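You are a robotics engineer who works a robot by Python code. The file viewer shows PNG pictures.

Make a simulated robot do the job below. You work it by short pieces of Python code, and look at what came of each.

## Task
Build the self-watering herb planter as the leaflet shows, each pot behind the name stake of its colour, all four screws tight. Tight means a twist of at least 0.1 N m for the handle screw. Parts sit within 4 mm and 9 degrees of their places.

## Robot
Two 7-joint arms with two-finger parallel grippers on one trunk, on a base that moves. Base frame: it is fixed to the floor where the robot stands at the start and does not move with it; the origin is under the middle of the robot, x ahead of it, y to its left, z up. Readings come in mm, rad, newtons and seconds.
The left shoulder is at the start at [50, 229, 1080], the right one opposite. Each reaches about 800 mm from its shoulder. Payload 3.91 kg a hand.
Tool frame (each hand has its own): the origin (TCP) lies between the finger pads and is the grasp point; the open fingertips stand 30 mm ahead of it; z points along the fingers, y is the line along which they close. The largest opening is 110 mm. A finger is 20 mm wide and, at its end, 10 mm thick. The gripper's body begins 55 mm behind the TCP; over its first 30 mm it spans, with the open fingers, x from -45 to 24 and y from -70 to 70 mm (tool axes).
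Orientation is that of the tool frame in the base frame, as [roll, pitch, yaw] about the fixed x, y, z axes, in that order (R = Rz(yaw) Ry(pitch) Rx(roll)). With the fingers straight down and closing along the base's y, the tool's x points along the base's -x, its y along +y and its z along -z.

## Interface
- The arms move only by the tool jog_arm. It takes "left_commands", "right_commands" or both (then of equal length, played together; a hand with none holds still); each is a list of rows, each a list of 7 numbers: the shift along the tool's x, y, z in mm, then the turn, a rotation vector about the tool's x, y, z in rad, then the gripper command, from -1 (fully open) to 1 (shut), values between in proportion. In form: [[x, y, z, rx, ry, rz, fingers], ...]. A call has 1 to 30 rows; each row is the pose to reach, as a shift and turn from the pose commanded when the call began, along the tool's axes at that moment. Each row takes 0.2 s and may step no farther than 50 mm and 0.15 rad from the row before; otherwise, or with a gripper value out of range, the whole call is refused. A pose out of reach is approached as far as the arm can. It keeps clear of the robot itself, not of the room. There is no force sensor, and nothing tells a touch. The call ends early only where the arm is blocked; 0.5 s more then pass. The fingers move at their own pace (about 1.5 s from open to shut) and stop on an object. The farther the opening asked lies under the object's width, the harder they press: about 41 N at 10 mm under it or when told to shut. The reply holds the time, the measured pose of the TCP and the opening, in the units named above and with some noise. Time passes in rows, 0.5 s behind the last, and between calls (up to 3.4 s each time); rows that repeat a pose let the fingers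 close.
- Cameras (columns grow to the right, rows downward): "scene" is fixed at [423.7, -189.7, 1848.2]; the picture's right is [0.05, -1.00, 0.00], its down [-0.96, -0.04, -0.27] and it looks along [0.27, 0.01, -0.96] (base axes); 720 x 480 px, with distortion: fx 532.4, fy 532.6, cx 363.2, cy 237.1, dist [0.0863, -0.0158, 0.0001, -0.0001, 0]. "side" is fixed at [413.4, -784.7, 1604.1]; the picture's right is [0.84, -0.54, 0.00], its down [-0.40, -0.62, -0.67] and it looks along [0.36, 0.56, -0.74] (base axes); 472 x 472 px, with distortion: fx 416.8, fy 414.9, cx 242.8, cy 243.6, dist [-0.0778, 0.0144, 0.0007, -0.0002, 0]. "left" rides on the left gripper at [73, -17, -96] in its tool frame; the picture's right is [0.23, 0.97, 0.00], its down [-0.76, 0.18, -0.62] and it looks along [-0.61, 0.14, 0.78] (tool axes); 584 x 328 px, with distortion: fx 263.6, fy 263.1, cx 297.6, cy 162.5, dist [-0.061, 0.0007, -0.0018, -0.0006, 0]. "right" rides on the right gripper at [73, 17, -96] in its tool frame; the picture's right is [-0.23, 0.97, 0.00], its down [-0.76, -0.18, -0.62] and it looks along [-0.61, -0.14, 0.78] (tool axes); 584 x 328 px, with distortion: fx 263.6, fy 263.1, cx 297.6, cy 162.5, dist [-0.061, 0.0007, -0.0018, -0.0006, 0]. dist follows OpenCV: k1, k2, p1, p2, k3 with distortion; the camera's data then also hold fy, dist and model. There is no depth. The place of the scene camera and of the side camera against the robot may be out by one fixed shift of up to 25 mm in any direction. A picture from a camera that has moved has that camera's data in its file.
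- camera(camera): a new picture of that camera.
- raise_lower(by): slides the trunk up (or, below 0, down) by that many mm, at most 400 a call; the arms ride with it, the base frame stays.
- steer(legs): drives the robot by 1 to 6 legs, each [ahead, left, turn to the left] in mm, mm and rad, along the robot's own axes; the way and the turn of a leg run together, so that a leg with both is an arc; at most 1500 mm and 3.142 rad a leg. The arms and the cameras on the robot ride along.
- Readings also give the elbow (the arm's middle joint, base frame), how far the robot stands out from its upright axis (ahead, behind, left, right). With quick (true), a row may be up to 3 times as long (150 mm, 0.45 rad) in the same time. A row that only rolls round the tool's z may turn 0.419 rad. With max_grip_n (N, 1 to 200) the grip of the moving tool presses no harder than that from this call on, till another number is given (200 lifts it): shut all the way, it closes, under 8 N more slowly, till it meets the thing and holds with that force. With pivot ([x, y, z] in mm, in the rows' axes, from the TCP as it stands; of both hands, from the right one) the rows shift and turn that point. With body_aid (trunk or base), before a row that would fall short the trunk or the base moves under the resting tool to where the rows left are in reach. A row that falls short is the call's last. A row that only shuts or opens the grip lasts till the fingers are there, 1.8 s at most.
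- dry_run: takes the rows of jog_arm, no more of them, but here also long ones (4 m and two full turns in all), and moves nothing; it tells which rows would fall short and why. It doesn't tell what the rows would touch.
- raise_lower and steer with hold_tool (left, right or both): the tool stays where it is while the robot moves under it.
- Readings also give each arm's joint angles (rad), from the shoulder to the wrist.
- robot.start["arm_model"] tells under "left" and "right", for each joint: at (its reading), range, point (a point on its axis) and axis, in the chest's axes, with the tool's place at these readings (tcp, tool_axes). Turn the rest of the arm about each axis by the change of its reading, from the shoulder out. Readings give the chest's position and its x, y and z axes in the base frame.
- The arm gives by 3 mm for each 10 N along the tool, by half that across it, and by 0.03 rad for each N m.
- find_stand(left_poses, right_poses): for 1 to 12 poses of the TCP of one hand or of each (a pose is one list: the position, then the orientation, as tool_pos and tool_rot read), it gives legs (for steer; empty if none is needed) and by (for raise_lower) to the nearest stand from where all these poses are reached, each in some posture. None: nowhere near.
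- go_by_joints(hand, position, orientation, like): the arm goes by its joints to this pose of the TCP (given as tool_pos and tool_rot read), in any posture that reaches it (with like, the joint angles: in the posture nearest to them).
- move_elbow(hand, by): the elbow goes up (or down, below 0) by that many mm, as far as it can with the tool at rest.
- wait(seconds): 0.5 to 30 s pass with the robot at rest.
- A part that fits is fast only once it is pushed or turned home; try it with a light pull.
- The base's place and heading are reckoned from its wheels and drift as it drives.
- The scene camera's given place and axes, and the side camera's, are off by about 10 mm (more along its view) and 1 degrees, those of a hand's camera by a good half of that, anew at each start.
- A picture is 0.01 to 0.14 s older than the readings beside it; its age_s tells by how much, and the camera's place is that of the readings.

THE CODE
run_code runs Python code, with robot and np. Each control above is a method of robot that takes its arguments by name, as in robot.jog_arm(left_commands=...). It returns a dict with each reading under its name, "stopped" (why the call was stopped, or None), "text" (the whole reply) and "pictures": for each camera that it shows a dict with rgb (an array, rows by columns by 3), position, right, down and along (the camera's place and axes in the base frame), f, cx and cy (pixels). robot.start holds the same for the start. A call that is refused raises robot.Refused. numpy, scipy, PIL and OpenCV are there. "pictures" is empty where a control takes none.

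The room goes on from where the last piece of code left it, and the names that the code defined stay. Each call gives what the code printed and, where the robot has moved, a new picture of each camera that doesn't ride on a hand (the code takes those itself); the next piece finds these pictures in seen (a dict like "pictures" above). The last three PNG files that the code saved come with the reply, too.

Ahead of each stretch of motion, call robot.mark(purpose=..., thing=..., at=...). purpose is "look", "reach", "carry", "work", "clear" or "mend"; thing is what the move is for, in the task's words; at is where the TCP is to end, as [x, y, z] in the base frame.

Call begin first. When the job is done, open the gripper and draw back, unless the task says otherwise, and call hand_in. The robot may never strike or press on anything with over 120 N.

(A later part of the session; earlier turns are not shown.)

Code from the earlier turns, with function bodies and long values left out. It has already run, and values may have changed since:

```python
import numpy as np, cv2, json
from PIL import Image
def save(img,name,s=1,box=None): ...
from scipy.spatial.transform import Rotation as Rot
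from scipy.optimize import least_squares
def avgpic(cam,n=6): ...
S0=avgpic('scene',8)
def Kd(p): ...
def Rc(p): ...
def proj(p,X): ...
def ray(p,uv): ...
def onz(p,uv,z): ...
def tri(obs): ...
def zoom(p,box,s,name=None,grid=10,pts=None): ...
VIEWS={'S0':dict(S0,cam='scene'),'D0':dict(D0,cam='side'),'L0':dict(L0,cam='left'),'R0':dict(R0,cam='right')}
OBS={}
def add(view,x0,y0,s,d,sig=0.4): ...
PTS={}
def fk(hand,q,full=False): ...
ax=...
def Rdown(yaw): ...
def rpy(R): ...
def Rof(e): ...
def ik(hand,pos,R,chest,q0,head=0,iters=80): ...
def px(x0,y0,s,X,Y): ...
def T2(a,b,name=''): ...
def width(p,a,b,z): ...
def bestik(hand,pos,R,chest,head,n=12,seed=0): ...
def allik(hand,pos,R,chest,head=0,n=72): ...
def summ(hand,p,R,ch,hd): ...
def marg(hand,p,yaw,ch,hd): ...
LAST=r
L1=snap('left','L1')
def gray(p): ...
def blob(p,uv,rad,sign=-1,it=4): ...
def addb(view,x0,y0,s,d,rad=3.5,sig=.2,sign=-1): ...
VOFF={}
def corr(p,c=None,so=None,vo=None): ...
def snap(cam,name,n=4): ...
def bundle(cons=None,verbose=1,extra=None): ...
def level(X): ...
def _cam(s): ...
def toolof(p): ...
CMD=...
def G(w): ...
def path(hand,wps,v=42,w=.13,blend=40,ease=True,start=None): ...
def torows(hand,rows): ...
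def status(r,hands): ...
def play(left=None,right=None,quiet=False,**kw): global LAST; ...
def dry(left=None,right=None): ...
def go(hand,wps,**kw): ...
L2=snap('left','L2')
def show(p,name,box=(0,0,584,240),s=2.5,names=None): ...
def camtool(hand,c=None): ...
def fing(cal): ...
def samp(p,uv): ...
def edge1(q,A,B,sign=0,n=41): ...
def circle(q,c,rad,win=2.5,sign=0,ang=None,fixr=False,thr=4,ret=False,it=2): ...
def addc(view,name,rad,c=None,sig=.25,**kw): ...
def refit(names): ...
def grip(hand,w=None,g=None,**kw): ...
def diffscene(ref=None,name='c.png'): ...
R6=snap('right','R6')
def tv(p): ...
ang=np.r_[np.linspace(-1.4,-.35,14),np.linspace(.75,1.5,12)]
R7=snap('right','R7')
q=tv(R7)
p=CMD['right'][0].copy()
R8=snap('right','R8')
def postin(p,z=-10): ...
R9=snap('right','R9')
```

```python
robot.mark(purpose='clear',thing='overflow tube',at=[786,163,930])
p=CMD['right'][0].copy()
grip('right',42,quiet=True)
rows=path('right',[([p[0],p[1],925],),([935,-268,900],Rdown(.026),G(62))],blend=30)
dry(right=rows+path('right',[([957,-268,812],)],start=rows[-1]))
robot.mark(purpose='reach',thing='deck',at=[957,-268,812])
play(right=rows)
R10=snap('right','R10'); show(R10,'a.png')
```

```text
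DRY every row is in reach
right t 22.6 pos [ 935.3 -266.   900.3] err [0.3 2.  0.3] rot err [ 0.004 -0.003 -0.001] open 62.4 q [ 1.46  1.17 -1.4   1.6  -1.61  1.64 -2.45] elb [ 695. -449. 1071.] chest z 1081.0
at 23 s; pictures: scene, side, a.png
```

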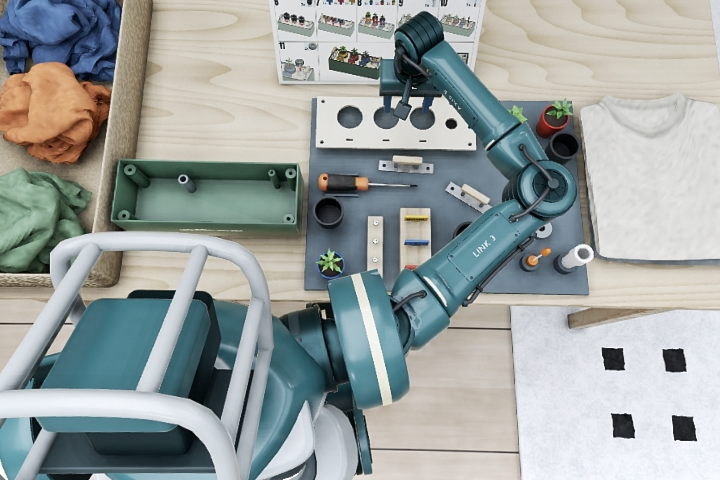

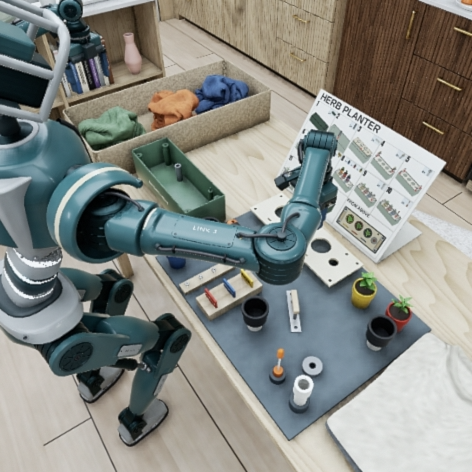

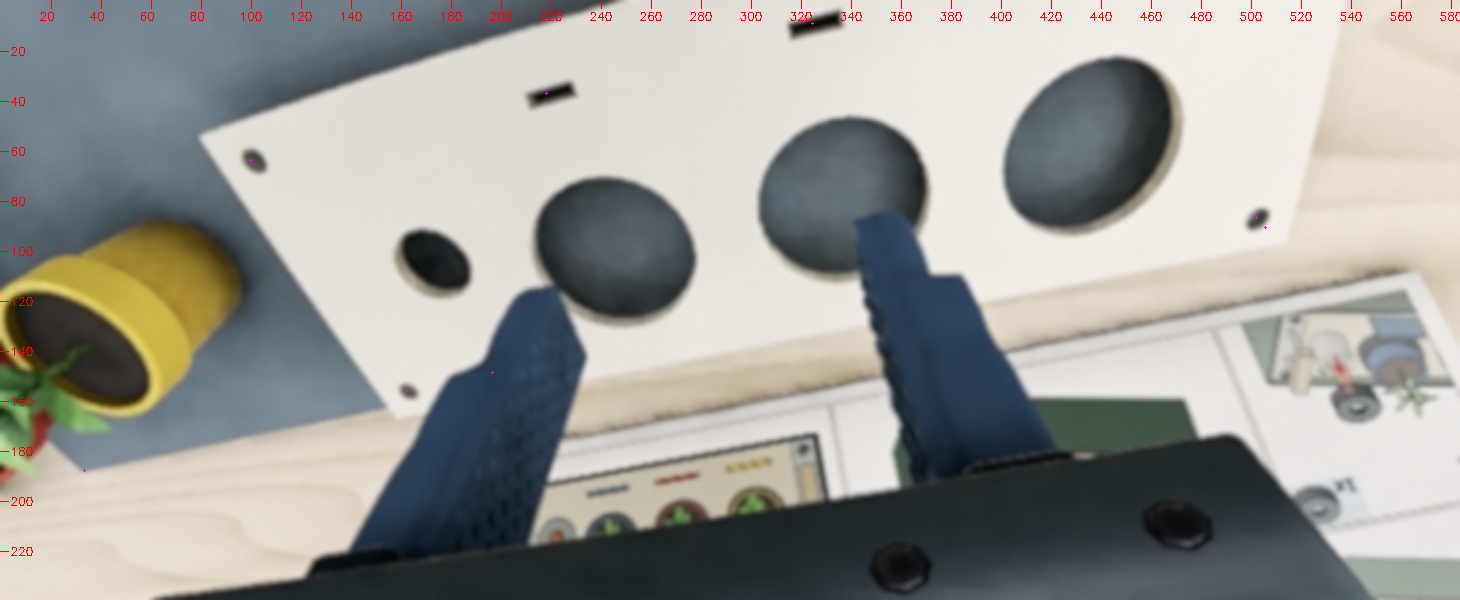

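```python
addb('R10',0,0,2.5,dict(dkFR=(254,160),dkBR=(408,391),dkBL=(1258,218)),6.5,.3)
add('R10',0,0,2.5,dict(sl3=(551,94.5),sl2=(816,24),matBR=(84,471)),.4)
refit(['dkFR','dkBR','dkBL','dkFL','dkPin','sl1','sl2','sl3','pBL','pBR','pFL','pFR','rBL','rBR','rFL','rFR','h1a','h1b','h2a','h2b'])
def rect(q,c,yaw,z,size,s=4,name=None):
    """top view of the plane z: picture up = +x(obj), right = -y(obj)"""
    hx,hy=size; a,b=np.mgrid[hx:-hx:-1/s,hy:-hy:-1/s]
    X=np.c_[c[0]+a.ravel()*np.cos(yaw)-b.ravel()*np.sin(yaw),c[1]+a.ravel()*np.sin(yaw)+b.ravel()*np.cos(yaw),np.full(a.size,z)]
    uv=proj(q,X).astype(np.float32); im=cv2.remap(q['rgb'],uv[:,0].reshape(a.shape),uv[:,1].reshape(a.shape),cv2.INTER_CUBIC)
    if name: Image.fromarray(im).save(name)
    return im
def line(q,A,B,nrm,win=2.5,sign=0,n=30,thr=5):
    """offsets (mm along nrm) of the edge near the 3D segment A-B, on the same level"""
    A,B,nrm=map(lambda a:np.array(a,float),(A,B,nrm)); out=[]
    for s in np.linspace(0,1,n):
        X=A+(B-A)*s; u,g=edge1(q,X-nrm*win,X+nrm*win,sign)
        if g>thr: out.append(onz(q,[u],X[2])[0])
    return np.array(out).reshape(-1,3)
dc=np.mean([PTS[n] for n in('dkFR','dkBR','dkBL','dkFL')],0); v=PTS['dkBL']+PTS['dkFL']-PTS['dkBR']-PTS['dkFR']; dyaw=np.arctan2(-v[0],v[1]); print('deck',dc,dyaw)
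def Rz(a): return Rot.from_euler('z',a).as_matrix()
loc=lambda X:np.round((np.atleast_2d(X)-dc)@Rz(dyaw),2)
wor=lambda x:dc+Rz(dyaw)@np.array(x,float)
for n in 'dkFR dkBR dkBL dkFL dkPin sl1 sl2 sl3'.split(): print(n,loc(PTS[n]))
q=corr(R10)
for n,c,rad in(('H1',(11,95,0),26.6),('H2',(11,19,0),26.6),('H3',(11,-57,0),26.6),('Hf',(0,-117,0),12.2)):
    d=q['position']-wor(c); a0=np.arctan2(d[1],d[0]); o=circle(q,wor(c),rad,ang=a0+np.linspace(-1.65,1.65,40),sign=1); print(n,loc(o[0]),o[1:])
for n,A,B,nr in(('front',(-57,-160,0),(-57,-60,0),(-1,0,0)),('right',(-50,-165,0),(50,-165,0),(0,-1,0)),('back',(57,60,0),(57,160,0),(1,0,0)),('left',(0,165,0),(50,165,0),(0,1,0))):
    X=loc(line(q,wor(A),wor(B),Rz(dyaw)@nr,win=3.5,sign=-1,thr=2)); print(n,len(X),np.median(X,0),X[[0,-1]].tolist() if len(X) else '')
rect(q,dc,dyaw,dc[2],(70,180),4,'a.png')
Image.fromarray(zoom(R10,(470,100,584,225),8,grid=0)[::-1,::-1]).save('b.png')
```

```text
cost 75.0 n 204
scene [-0.0185  0.0095  0.0011] [ 8.4  8.6 32.2] +- [0.0023 0.0016 0.0009] [1.9 2.4 0.9]
side [-0.0039 -0.0022  0.0063] [-1.7 16.4 -6.9] +- [0.002  0.0017 0.0014] [1.8 2.3 1.3]
left [ 0.      0.0004 -0.0047] [ 5.7  6.5 -3. ] +- [0.0031 0.0023 0.0017] [0.5 0.6 0.5]
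right [-0.007  -0.0024 -0.0016] [7.6 3.2 5.7] +- [0.0019 0.0013 0.0011] [0.3 0.3 0.5]
{'0': [0.448, 1.156, -0.004], 'A': [0.0, 0.0, 0.0]}
dkBL [982.7 -98.  794.5] [0.6 0.4 0.7] {}
dkBR [ 991.6 -403.9  794.5] [0.6 0.5 0.7] {}
dkFL [ 890.8 -100.9  794.3] [0.5 0.4 0.7] {}
dkFR [ 899.7 -406.7  794.3] [0.5 0.5 0.7] {}
dkPin [ 990.6 -366.9  794.5] [0.6 0.5 0.7] {}
h1a [ 855.1 -232.   770.9] [0.5 0.4 0.8] {}
h1b [ 852.5 -323.8  770.9] [0.5 0.4 0.8] {}
h2a [ 810.4 -375.3  770.3] [0.6 0.5 1.1] {}
h2b [ 762.1 -454.   771. ] [0.5 0.5 0.8] {}
pBL [792.8 257.2 840. ] [0.6 0.5 0.7] {}
pBR [801.5 -48.9 840.2] [0.4 0.4 0.6] {'D0': [0.7, 0.8], 'R6': [0.6, 0.5]}
pFL [700.9 254.3 840. ] [0.6 0.6 0.7] {'D0': [-0.6, 0.1], 'L0': [1.0, -1.2]}
pFR [709.7 -51.4 840. ] [0.4 0.4 0.7] {'D0': [0.7, 0.6]}
rBL [805.6 272.8 854.2] [0.8 0.8 1.1] {}
rBR [815.  -62.  854.3] [0.7 0.8 1.1] {'S0': [-0.7, 0.5], 'R1': [-0.6, 0.6]}
rFL [686.8 268.7 854.1] [0.9 1.  1.1] {'D0': [-0.6, -0.1]}
rFR [696.3 -67.  854.1] [0.7 0.7 1.1] {}
sl1 [ 898.4 -157.4  794.7] [0.6 0.5 0.9] {}
sl2 [ 900.6 -233.2  794.7] [0.5 0.4 1. ] {}
sl3 [ 902.8 -309.2  794.5] [0.5 0.5 1. ] {}
deck [ 941.23598775 -252.36785149  794.37990584] 0.029061183178762558
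dkFR [[-4.5950e+01 -1.5307e+02 -1.1000e-01]]
dkBR [[ 4.5950e+01 -1.5298e+02  1.0000e-01]]
dkBL [[4.5960e+01 1.5313e+02 9.0000e-02]]
dkFL [[-4.5960e+01  1.5292e+02 -9.0000e-02]]
dkPin [[  46.   -115.9     0.16]]
sl1 [[-40.1   96.21   0.29]]
sl2 [[-40.03  20.31   0.31]]
sl3 [[-40.11 -55.72   0.17]]
H1 [[11.93 95.92  0.  ]] (np.float64(26.47238533454864), np.float64(0.09124316206079186), 40)
H2 [[11.76 20.03  0.  ]] (np.float64(26.40851387802696), np.float64(0.08421029758637388), 40)
H3 [[ 11.85 -55.63   0.  ]] (np.float64(26.414092613930528), np.float64(0.08229025959302128), 40)
Hf [[-3.0000e-02 -1.1576e+02  0.0000e+00]] (np.float64(12.241382454172651), np.float64(0.08665379289409891), 40)
front 30 [ -57.685 -110.       0.   ] [[-57.63, -160.0, 0.0], [-57.63, -60.0, 0.0]]
right 30 [   0.    -165.755    0.   ] [[-50.0, -165.6, 0.0], [50.0, -165.82, 0.0]]
back 30 [ 57.52 110.     0.  ] [[56.76, 60.0, 0.0], [57.68, 160.0, 0.0]]
left 30 [ 25.    165.425   0.   ] [[-0.0, 165.37, 0.0], [50.0, 165.36, 0.0]]
at 23 s; pictures: a.png, b.png
```

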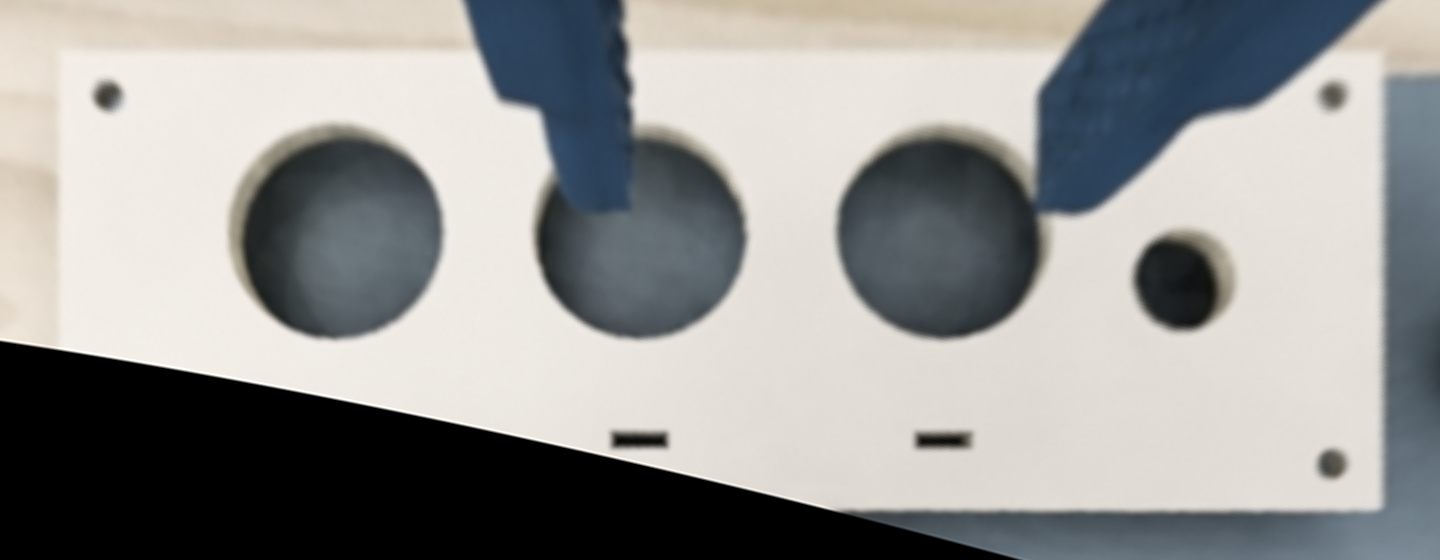

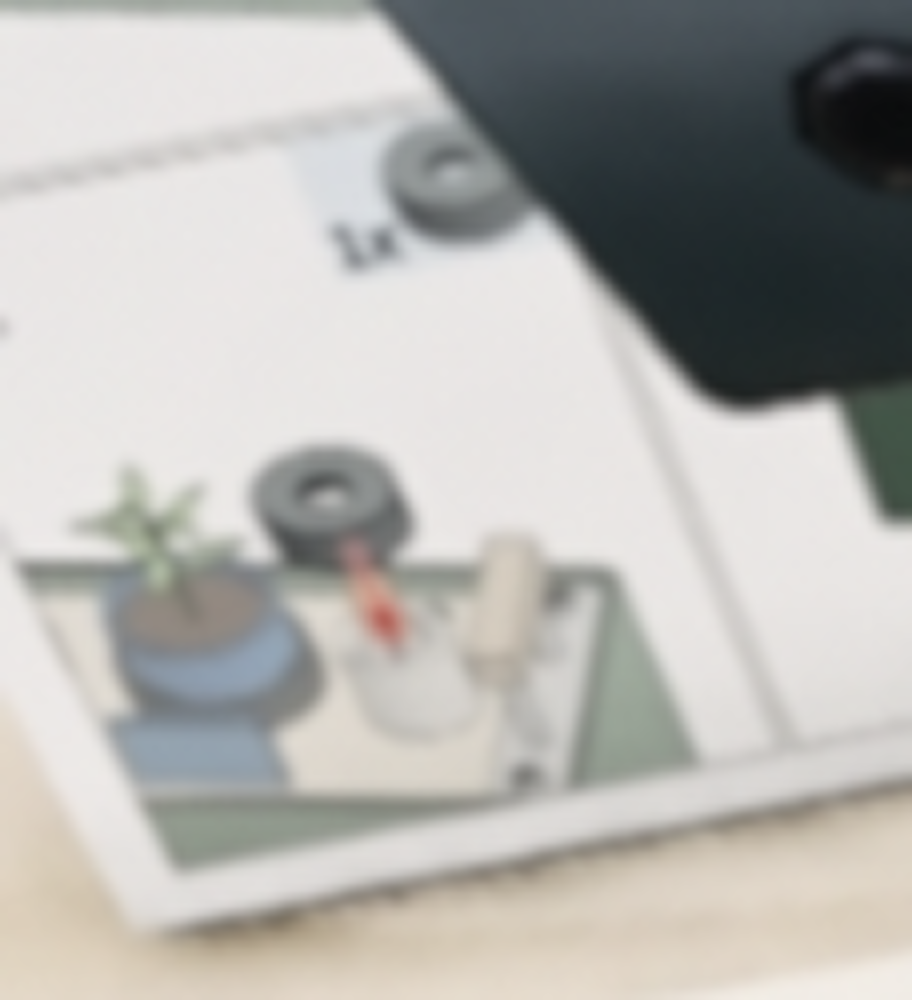

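```python
tc=np.mean([PTS[n] for n in('pFR','pBR','pBL','pFL')],0); v=PTS['pBL']+PTS['pFL']-PTS['pBR']-PTS['pFR']; tyaw=np.arctan2(-v[0],v[1]); print('tank',tc,tyaw)
ims=[rect(corr(VIEWS[n]),tc,tyaw,854,(70,180),4) for n in('R5','R6')]
Image.fromarray(np.vstack(ims)).save('a.png')
import matplotlib; matplotlib.use('Agg'); import matplotlib.pyplot as plt
fig,ax=plt.subplots(2,3,figsize=(15,8))
def prof(q,A,B,nr,z,w=7):
    d=np.linspace(-w,w,141); acc=0
    for s in np.linspace(0,1,20):
        X=np.array(A)+(np.array(B)-A)*s+d[:,None]*np.array(nr); X=np.c_[X,np.zeros(len(X))]@Rz(tyaw).T+[tc[0],tc[1],z]
        acc=acc+samp(q,proj(q,X)).mean(1)/20
    return d,acc
for a,(nm,vs,A,B,nr) in zip(ax.ravel(),[('back y60-140 ref59',('R5','R6','R1','L1','S0'),(59,70),(59,130),(1,0)),('back y-100 ref59',('R6','R1','S0'),(59,-110),(59,-70),(1,0)),('left ref167',('R6','L1','S0','L0'),(20,167),(50,167),(0,1)),('right ref167',('R5','R1','S0'),(0,-167),(40,-167),(0,-1)),('front ref59',('R5','S0','L0'),(-59,-140),(-59,-90),(-1,0)),('right2',('R5','S0','L0'),(-50,-167),(-35,-167),(0,-1))]):
    for v_ in vs: a.plot(*prof(corr(VIEWS[v_]),A,B,nr,854),label=v_)
    a.set_title(nm);a.legend();a.grid()
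plt.tight_layout();plt.savefig('b.png')
zoom(R6,(0,140,110,220),12,'c.png')
```

```text
tank [751.23760437 102.80285034 840.03945507] 0.028622058811194798
Traceback (most recent call last):
  File "code30", line 5, in <module>
    import matplotlib; matplotlib.use('Agg'); import matplotlib.pyplot as plt
    ^^^^^^^^^^^^^^^^^
ModuleNotFoundError: No module named 'matplotlib'
at 23 s; pictures: a.png
```

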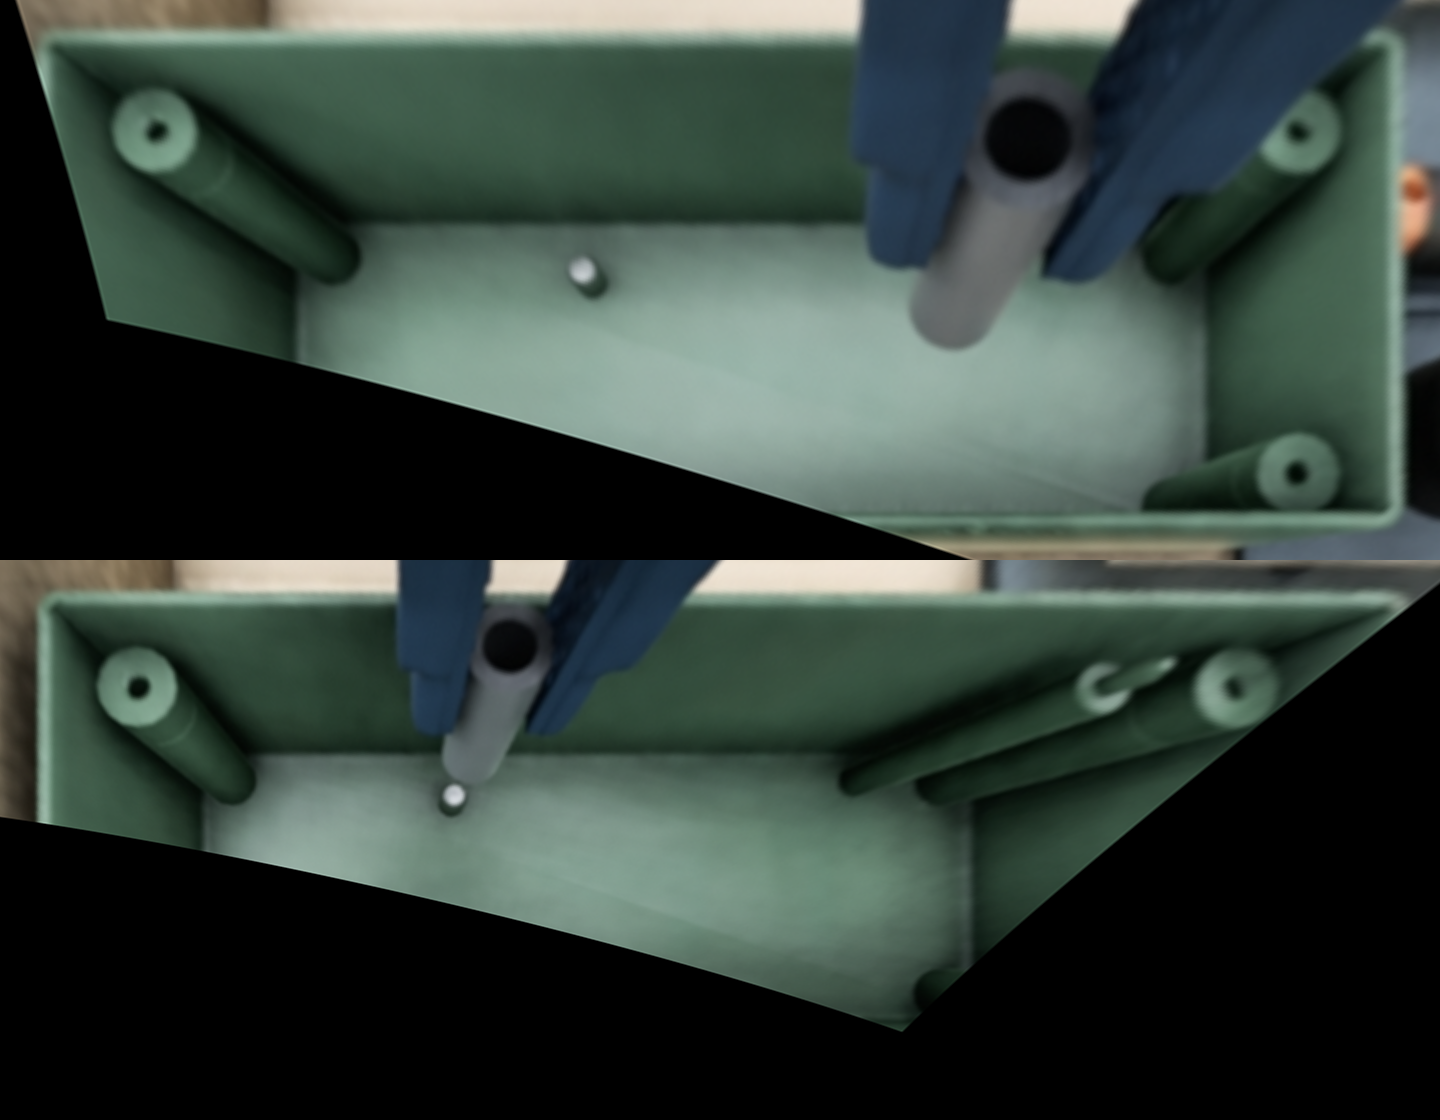

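```python
g=wor((12,-18,18))
go('right',[(g+[0,0,35],Rdown(dyaw)),(g,)],v=[35,20],blend=15)
grip('right',0)
R11=snap('right','R11'); show(R11,'a.png'); print(g,toolof(R11)[0])
```

```text
right t 24.1 pos [ 955.8 -269.2  812.4] err [2.  0.8 0. ] rot err [ 0.001 -0.001  0.005] open 62.4 q [ 1.33  1.1  -1.49  1.45 -1.66  1.43 -2.52] elb [ 707. -432. 1047.] chest z 1081.4
right t 25.1 pos [ 955.7 -269.2  812.5] err [1.9 0.8 0.1] rot err [ 0.003 -0.001  0.005] open 21.1 q [ 1.33  1.1  -1.49  1.46 -1.66  1.43 -2.52] elb [ 707. -432. 1047.] chest z 1081.4
[ 953.75394846 -270.01156594  812.37990584] [ 955.72618277 -269.82783949  813.17422683]
at 25 s; pictures: scene, side, a.png
```

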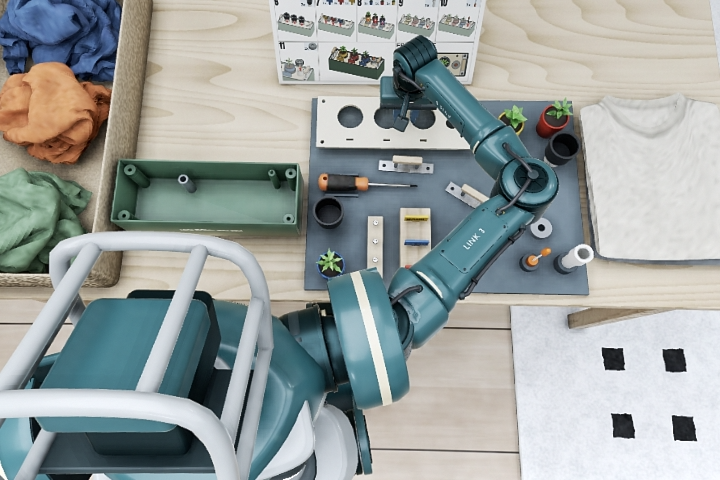

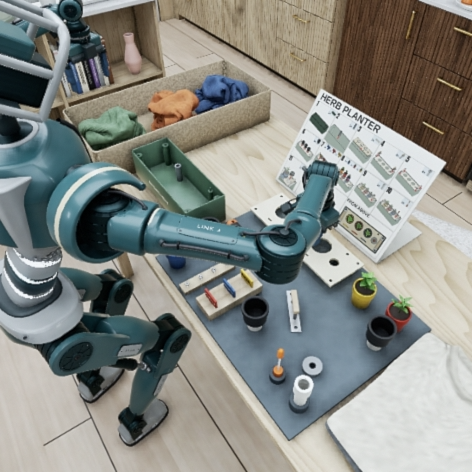

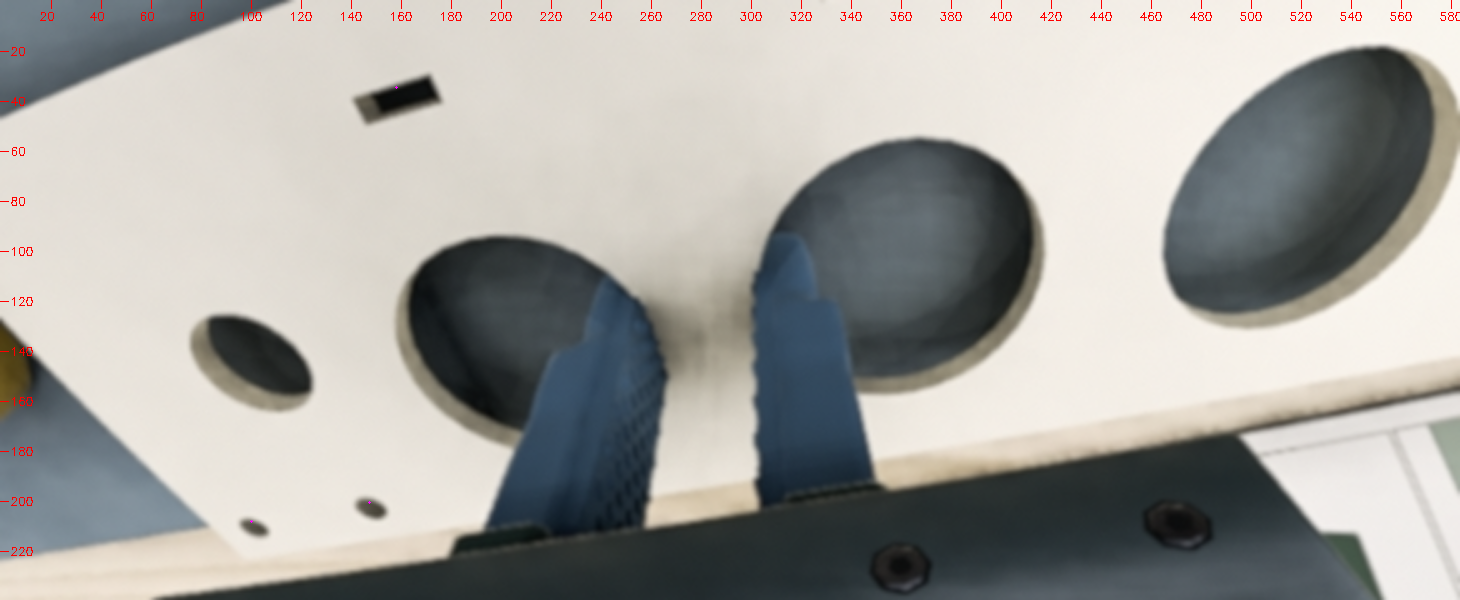

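```python
S=corr(VIEWS['S0']);D=corr(VIEWS['D0'])
def tloc(X): return np.round((np.atleast_2d(X)-[tc[0],tc[1],0])@Rz(tyaw),1)
def twor(x): return np.array([tc[0],tc[1],0])+Rz(tyaw)@np.array(x,float)
for z in(860,875,890,905):
    print(z,tloc(onz(corr(L1),[(275,192),(395,15)],z)).tolist(),tloc(onz(S,[(104,160),(116,60)],z)).tolist(),tloc(onz(corr(L2),[(200,152),(340,217)],z)).tolist())
zoom(S0,(60,40,170,290),5,'a.png')
```

```text
860 [[285.5, 192.8, 860.0], [-29.1, 190.1, 860.0]] [[55.5, 192.3, 860.0], [265.7, 194.6, 860.0]] [[-112.1, 167.3, 860.0], [126.4, 165.4, 860.0]]
875 [[271.5, 187.2, 875.0], [-28.7, 184.6, 875.0]] [[49.4, 184.7, 875.0], [256.2, 186.9, 875.0]] [[-112.2, 180.4, 875.0], [113.6, 178.6, 875.0]]
890 [[257.5, 181.6, 890.0], [-28.4, 179.2, 890.0]] [[43.3, 177.1, 890.0], [246.8, 179.3, 890.0]] [[-112.2, 193.5, 890.0], [100.7, 191.8, 890.0]]
905 [[243.5, 176.0, 905.0], [-28.0, 173.7, 905.0]] [[37.1, 169.5, 905.0], [237.4, 171.7, 905.0]] [[-112.3, 206.7, 905.0], [87.9, 205.0, 905.0]]
at 25 s; pictures: a.png
```

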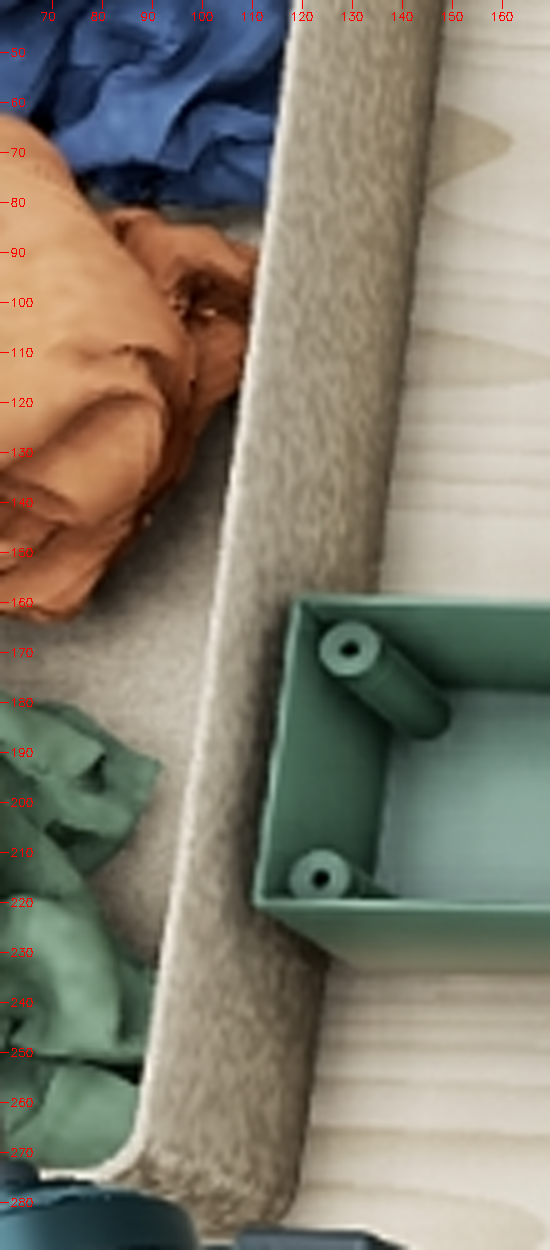

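```python
p=CMD['right'][0].copy(); tg=twor((12,-18,898))
robot.mark(purpose='carry',thing='deck',at=[tg[0],tg[1],864])
go('right',[([p[0]-3,p[1],912],),([tg[0],tg[1]-12,915],Rdown(tyaw)),(tg,)],v=[25,35,20],blend=35)
R12=snap('right','R12'); show(R12,'a.png')
```

```text
right t 29.2 pos [764.5  85.4 898. ] err [0.8 0.2 0. ] rot err [ 0.001 -0.001  0.005] open 20.7 q [ 1.52  0.33 -1.48  1.77 -1.6   1.65 -1.44] elb [ 792. -215. 1066.] chest z 1078.1
at 29 s; pictures: scene, side, a.png
```

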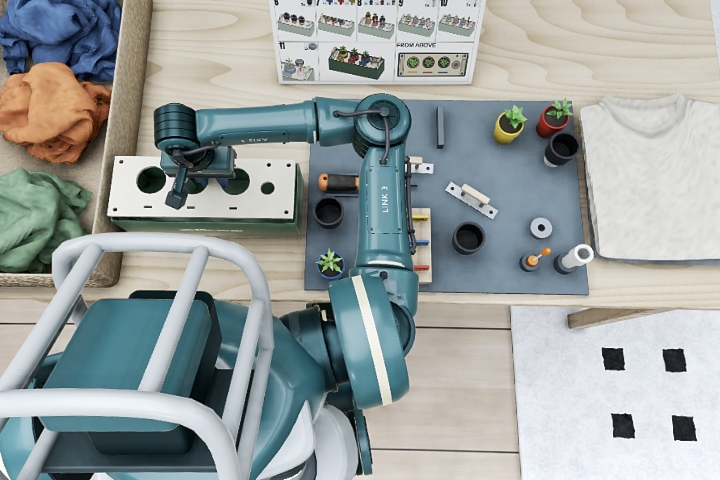

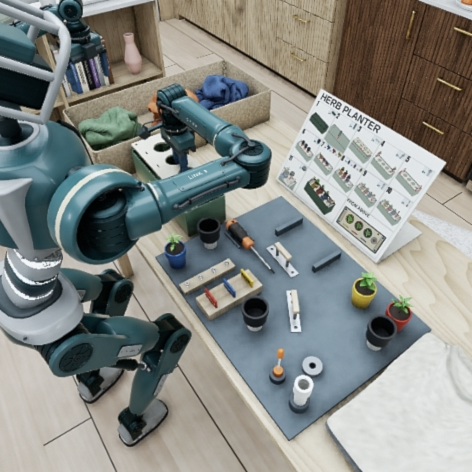

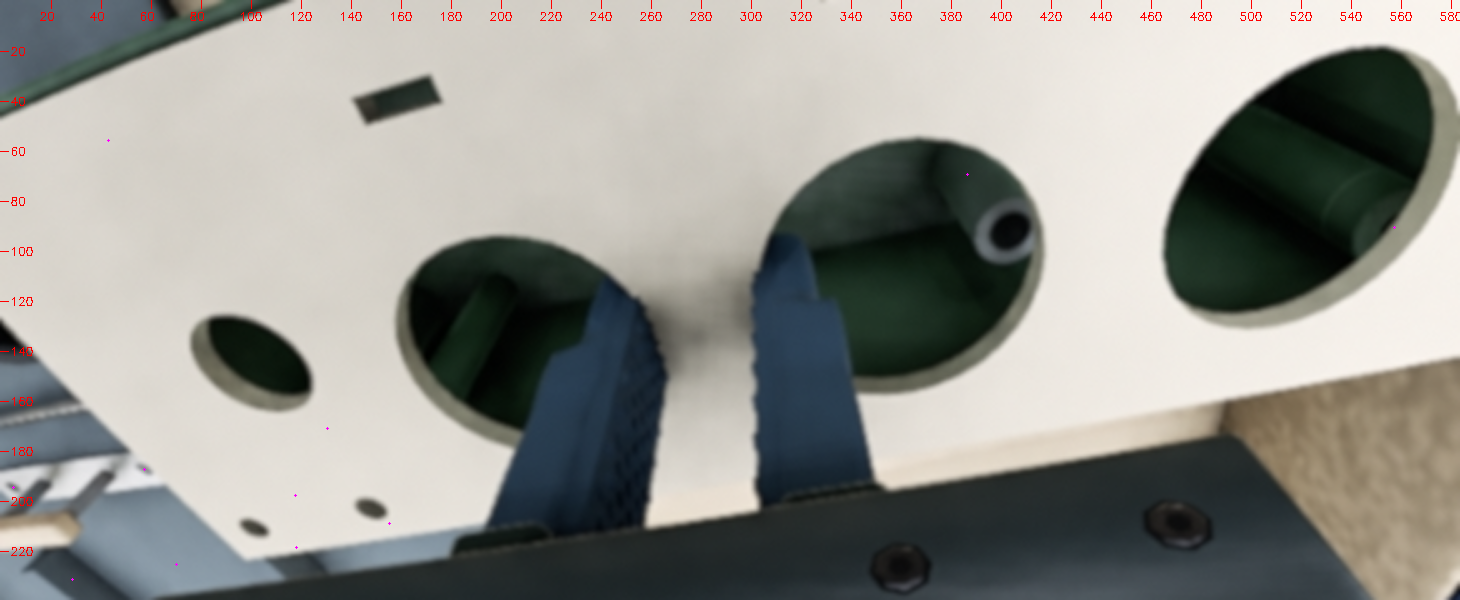

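```python
def m_circ(c,rad,sign=0,a0=0,a1=2*np.pi,n=30):
    return [(np.array(c,float)+rad*np.array([np.cos(a),np.sin(a),0]),np.array([np.cos(a),np.sin(a),0]),sign) for a in np.linspace(a0,a1,n,endpoint=False)]
def m_line(A,B,nr,sign=0,n=20):
    A,B=np.array(A,float),np.array(B,float); return [(A+(B-A)*s,np.array(nr,float),sign) for s in np.linspace(0,1,n)]
def fitmodel(qs,model,p0,R0_,sig=(5,5,.3,.002,.002,.05),wins=(2.5,1.5,1.2),thr=3,pts=None,draw=None):
    """edge fit; sig: prior on shift (3) and turn (3) about the start pose, in the frame of the cameras"""
    if isinstance(qs,dict): qs=[qs]; model=[model]
    x=np.zeros(6); sig=np.array(sig,float); p0=np.array(p0,float)
    for win in wins:
        R=Rot.from_rotvec(x[3:]).as_matrix()@R0_; p=p0+x[:3]; data=[]
        for q,mo in zip(qs,model):
            Xs=[];U=[];N=[]
            for X,nr,sg in mo:
                W=p+R@X; n_=R@nr; u,g=edge1(q,W-n_*win,W+n_*win,sg)
                if g>thr:
                    t_=np.cross(R[:,2],n_) if abs(nr[2])<.5 else np.cross(W-q['position'],n_)
                    a=proj(q,[W,W+t_/np.linalg.norm(t_)*.3]); d=a[1]-a[0]; d/=np.linalg.norm(d)
                    Xs.append(X);U.append(u);N.append([-d[1],d[0]])
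            data.append((q,np.array(Xs).reshape(-1,3),np.array(U).reshape(-1,2),np.array(N).reshape(-1,2)))
        def f(x):
            R=Rot.from_rotvec(x[3:]).as_matrix()@R0_; p=p0+x[:3]; r=[]
            for q,Xs,U,N in data:
                if len(Xs): e=((proj(q,Xs@R.T+p)-U)*N).sum(1)/.3; r.append(np.sign(e)*np.sqrt(np.log1p(e*e))*.6)
            for q,X,u,s_ in (pts or []): r.append((proj(q,p+R@np.array(X,float))[0]-u)/s_)
            return np.r_[np.concatenate(r),x/sig]
        s=least_squares(f,x,x_scale=[1,1,1,.01,.01,.01]); x=s.x
    R=Rot.from_rotvec(x[3:]).as_matrix()@R0_; p=p0+x[:3]
    e=np.concatenate([((proj(q,Xs@R.T+p)-U)*N).sum(1) for q,Xs,U,N in data if len(Xs)] or [np.zeros(1)])
    sd=np.sqrt(np.diag(np.linalg.inv(s.jac.T@s.jac)))
    print('  fit n',len(e),'med px',round(np.median(np.abs(e)),2),'sd',np.round(sd[:3],2),np.round(sd[3:],4))
    if draw: zoom(qs[0],draw[1],draw[2],draw[0],grid=0,pts=proj(qs[0],np.array([m[0] for m in model[0]])@R.T+p))
    return p,R
FL=np.diag([-1.,1,-1])
def near(c,cam,rad,sign=1,half=1.6,n=30):
    a=np.arctan2(cam[1]-c[1],cam[0]-c[0]); return m_circ(c,rad,sign,a-half,a+half,n)
cam=(-69,2)
deckm=near((12,96,0),cam,26.45)+m_circ((12,20,0),26.45,1,1.9,3.9)+m_circ((12,-56,0),26.45,1,2.4,4.3)+near((0,-116,0),cam,12.25)+m_line((-57.6,-110,0),(-57.6,-60,0),(-1,0,0),-1)+m_line((-10,-165.6,0),(55,-165.6,0),(0,-1,0),-1)+m_line((57.6,-160,0),(57.6,-95,0),(1,0,0),-1)+m_line((57.6,110,0),(57.6,160,0),(1,0,0),-1)+m_circ((46,-153,0),3.4,1,n=12)+m_circ((46,-116,0),3.4,1,n=12)
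for P_ in(R11,R12):
    dp,dR=fitmodel(tv(P_),deckm,[12,18,18],FL,sig=(5,5,3,.03,.03,.05),draw=('a.png',(0,0,584,240),2.5)); print('deck in tool',np.round(dp,2),np.round(Rot.from_matrix(dR@FL).as_rotvec(),4))
Tp,TR=toolof(R12); print('world by readings',tloc(Tp+TR@dp),np.round(Rot.from_matrix(TR@dR@Rz(-tyaw)).as_rotvec(),4))
Tp2,TR2=np.array(LAST['right_tool_pos']),Rof(LAST['right_tool_rot']); print('world by readings',tloc(Tp2+TR2@dp),np.round(Rot.from_matrix(TR2@dR@Rz(-tyaw)).as_rotvec(),4))
S1=snap('scene','S1'); D1=snap('side','D1'); S=corr(S1); D=corr(D1)
for nm,c in(('BL',(46,153)),('FL',(-46,153)),('BR',(46,-153)),('FR',(-46,-153)),('pin',(46,-116))):
    W=Tp+TR@(dp+dR@np.r_[c,0]); u=blob(S1,proj(S,W)[0],3.3); print(nm,tloc(onz(S,[u],W[2])),np.round(u-proj(S,W)[0],2))
for n in('pBL','pFL','pBR','pFR'): print(n,tloc(onz(S,[OBS[('S0',n)][:2]],840)))
zoom(S1,(100,145,310,240),7,'b.png')
```

```text
fit n 212 med px 0.17 sd [0.05 0.07 0.09] [0.0007 0.0015 0.0006]
deck in tool [12.75 17.74 18.43] [ 0.0042 -0.0046  0.0016]
  fit n 211 med px 0.15 sd [0.04 0.07 0.08] [0.0006 0.0014 0.0005]
deck in tool [12.82 17.74 18.18] [ 0.0032 -0.0043  0.001 ]
world by readings [[-5.000e-01 -1.100e+00  8.802e+02]] [-0.0015 -0.0045  0.0045]
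world by readings [[-1.000e-01 -1.000e-01  8.798e+02]] [-0.0024 -0.0054  0.004 ]
BL [[ 45.5 152.1 880.2]] [ 0.06 -0.38]
FL [[-46.5 151.7 879.8]] [ 0.01 -0.38]
BR [[  45.8 -154.2  880.7]] [0.16 0.19]
FR [[ -45.9 -153.9  880.3]] [-0.22  0.03]
pin [[  45.8 -117.2  880.6]] [0.17 0.1 ]
pBL [[ 46.  153.1 840. ]]
pFL [[-46.1 152.8 840. ]]
pBR [[  46.1 -152.7  840. ]]
pFR [[ -46.1 -153.1  840. ]]
at 29 s; pictures: a.png, b.png
```

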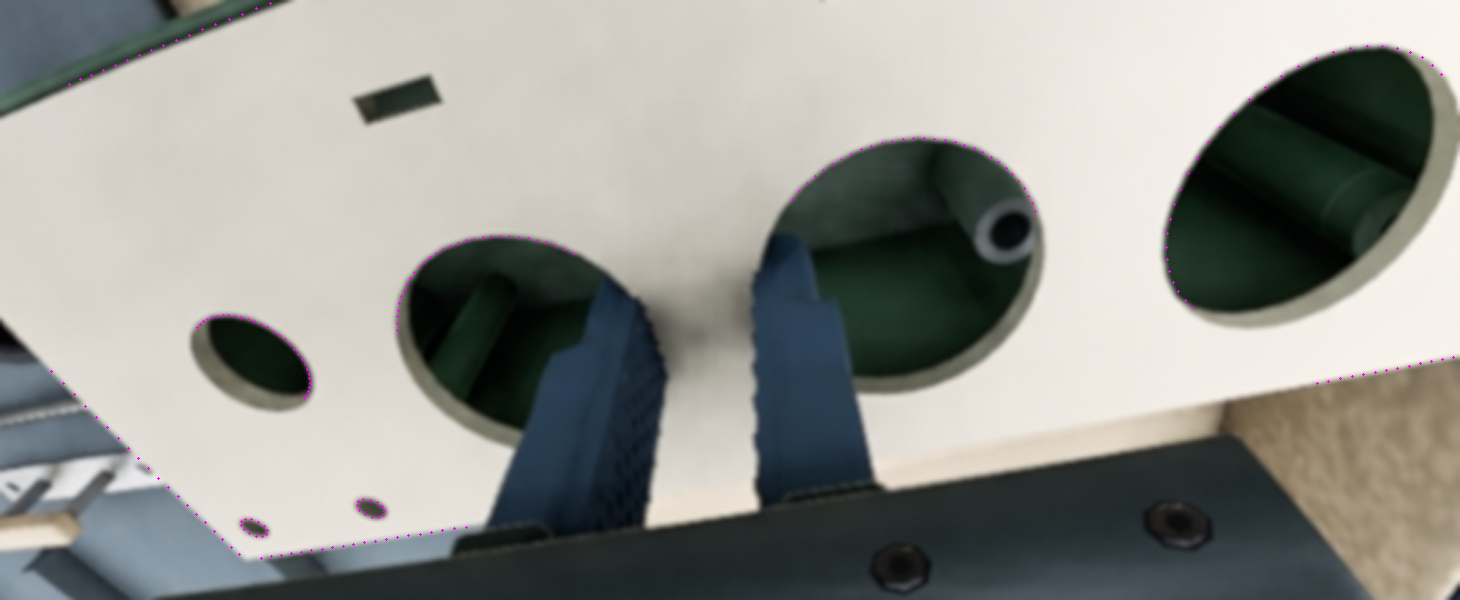

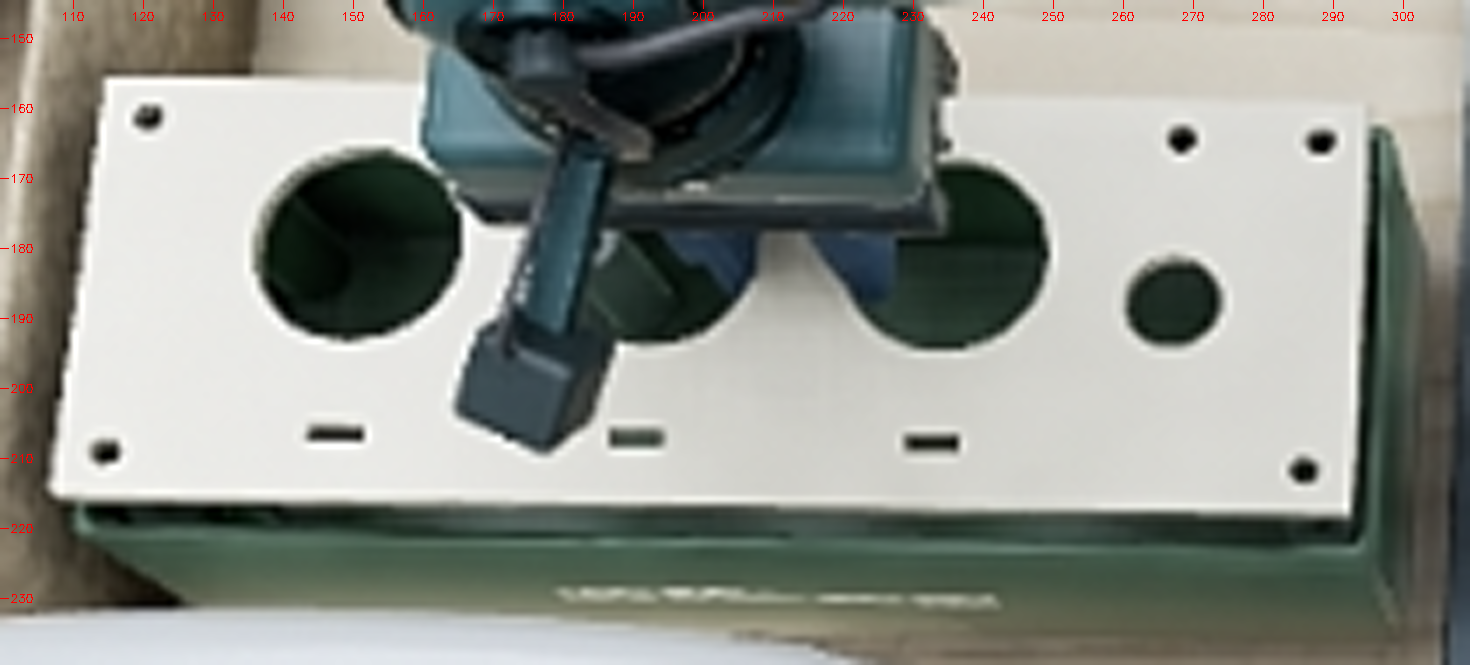

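```python
def nudge(hand,d=(0,0,0),rv=(0,0,0),about=None):
    p,R,g=CMD[hand]; Q=Rot.from_rotvec(rv).as_matrix(); c=p if about is None else np.array(about)
    return (c+Q@(p-c)+np.array(d,float),Q@R)
go('right',[nudge('right',(.3,1.0,-17),(.002,.004,-.0025))],v=10)
def deckcheck():
    P_=snap('right','tmp'); dp,dR=fitmodel(tv(P_),deckm,[12.8,17.7,18.2],FL,sig=(5,5,3,.03,.03,.05)); print('deck in tool',np.round(dp,2),np.round(Rot.from_matrix(dR@FL).as_rotvec(),4))
    Tp,TR=toolof(P_); print('world by cam',tloc(Tp+TR@dp),np.round(Rot.from_matrix(TR@dR@Rz(-tyaw)).as_rotvec(),4))
    S1=snap('scene','S1'); S=corr(S1)
    for nm,c in(('BL',(46,153)),('FL',(-46,153)),('BR',(46,-153)),('FR',(-46,-153))):
        W=Tp+TR@(dp+dR@np.r_[c,0]); u=blob(S1,proj(S,W)[0],3.3); print(nm,tloc(onz(S,[u],W[2])),end=' ')
    print(); zoom(S1,(100,145,310,240),7,'b.png'); zoom(P_,(0,0,584,240),2.5,'a.png'); return P_
R13=deckcheck()
```

```text
right t 30.1 pos [765.7  86.5 881.7] err [1.7 0.3 0.7] rot err [-0.003  0.004 -0.002] open 20.7 q [ 1.49  0.32 -1.5   1.76 -1.63  1.62 -1.44] elb [ 794. -210. 1060.] chest z 1078.1
  fit n 212 med px 0.16 sd [0.04 0.08 0.08] [0.0006 0.0015 0.0005]
deck in tool [12.8  17.71 18.21] [ 0.0029 -0.0049  0.0008]
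world by cam [[1.00e-01 3.00e-01 8.64e+02]] [-0.0032  0.0032 -0.0032]
BL [[ 47.3 152.8 863.4]] FL [[-44.5 154.1 863.7]] BR [[  45.6 -152.8  864.3]] FR [[ -46.7 -152.   864.6]]
at 30 s; pictures: scene, side, b.png, a.png
```

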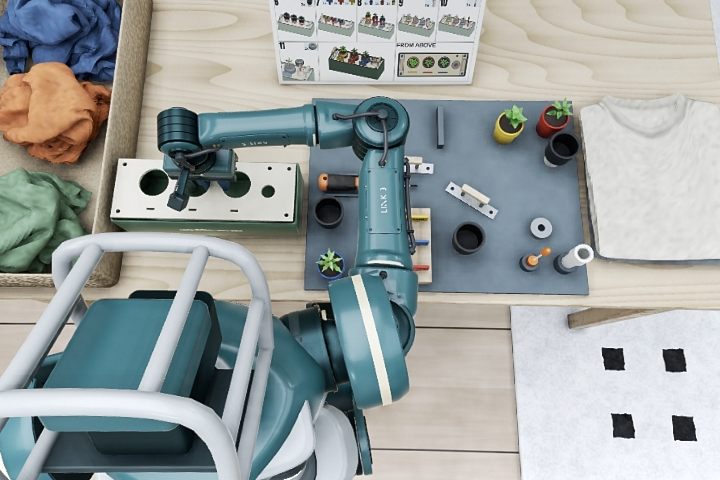

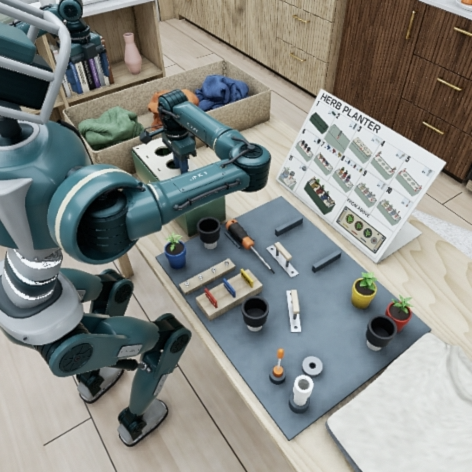

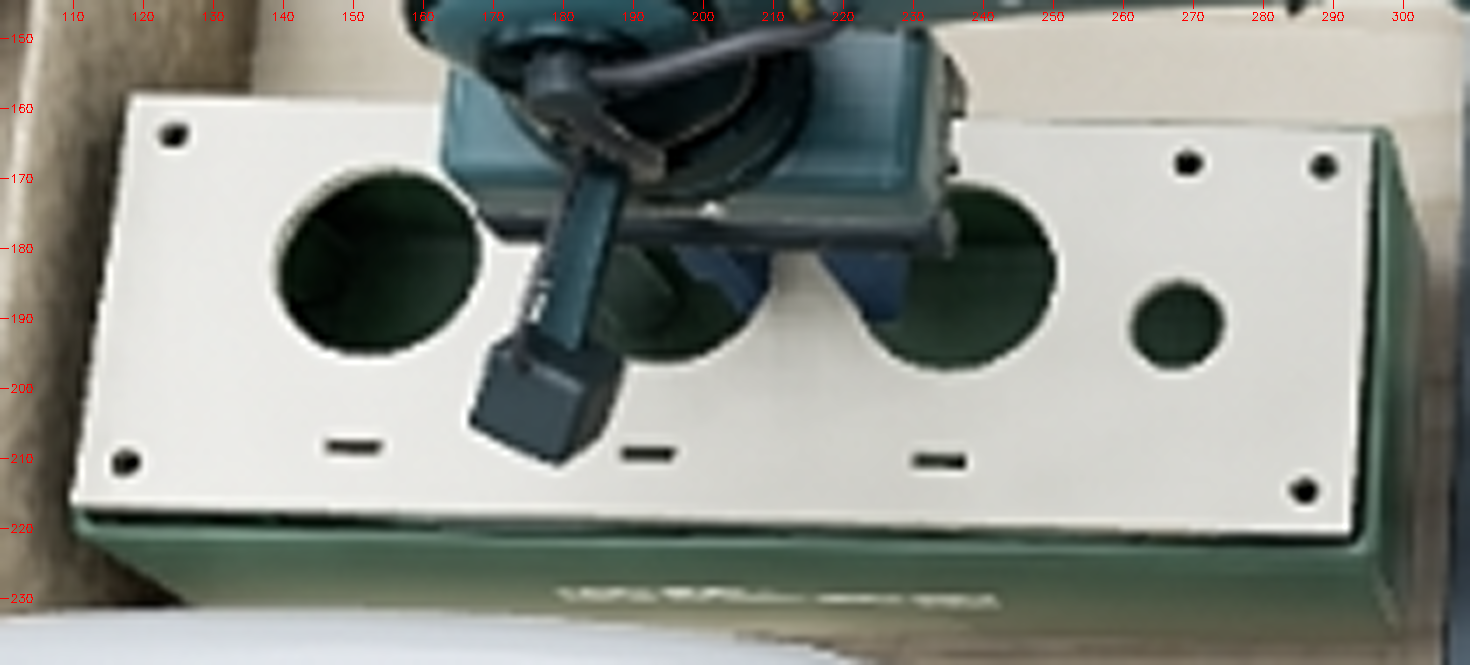

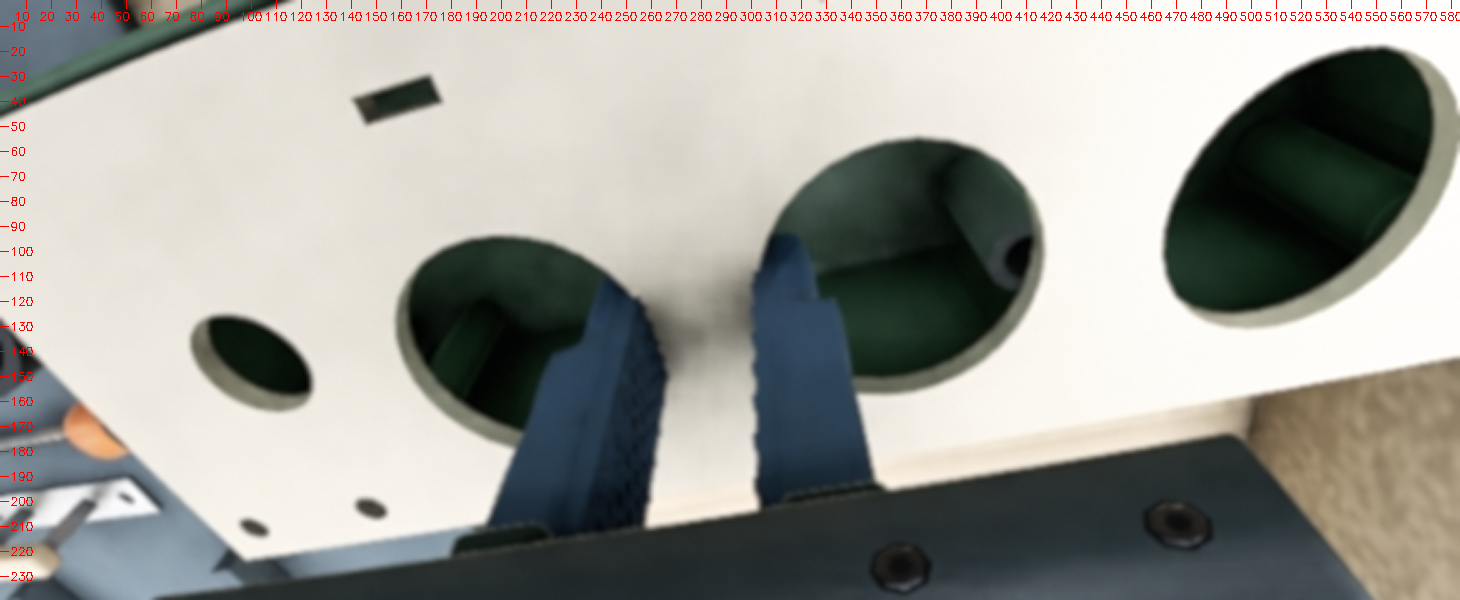

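```python
a=nudge('right',(-.4,-.4,-1.5),(.002,-.002,.0055))
go('right',[a,(a[0]+[0,0,-6.5],)],v=[1.5,2.5],blend=.1,ease=False)
R13=deckcheck()
```

```text
right t 31.3 pos [764.3  86.5 872.2] err [ 0.7  0.7 -0.8] rot err [-0.     0.001  0.002] open 20.7 q [ 1.48  0.33 -1.52  1.76 -1.65  1.61 -1.45] elb [ 794. -214. 1053.] chest z 1078.0
  fit n 212 med px 0.14 sd [0.05 0.08 0.08] [0.0006 0.0014 0.0005]
deck in tool [12.81 17.68 18.2 ] [ 0.003 -0.002  0.001]
world by cam [[1.000e-01 1.200e+00 8.549e+02]] [0.0021 0.0009 0.0045]
BL [[ 45.3 153.7 855.2]] FL [[-46.6 153.2 855.3]] BR [[  46.1 -152.4  854.6]] FR [[ -45.9 -152.8  854.6]]
at 31 s; pictures: scene, side, b.png, a.png
```

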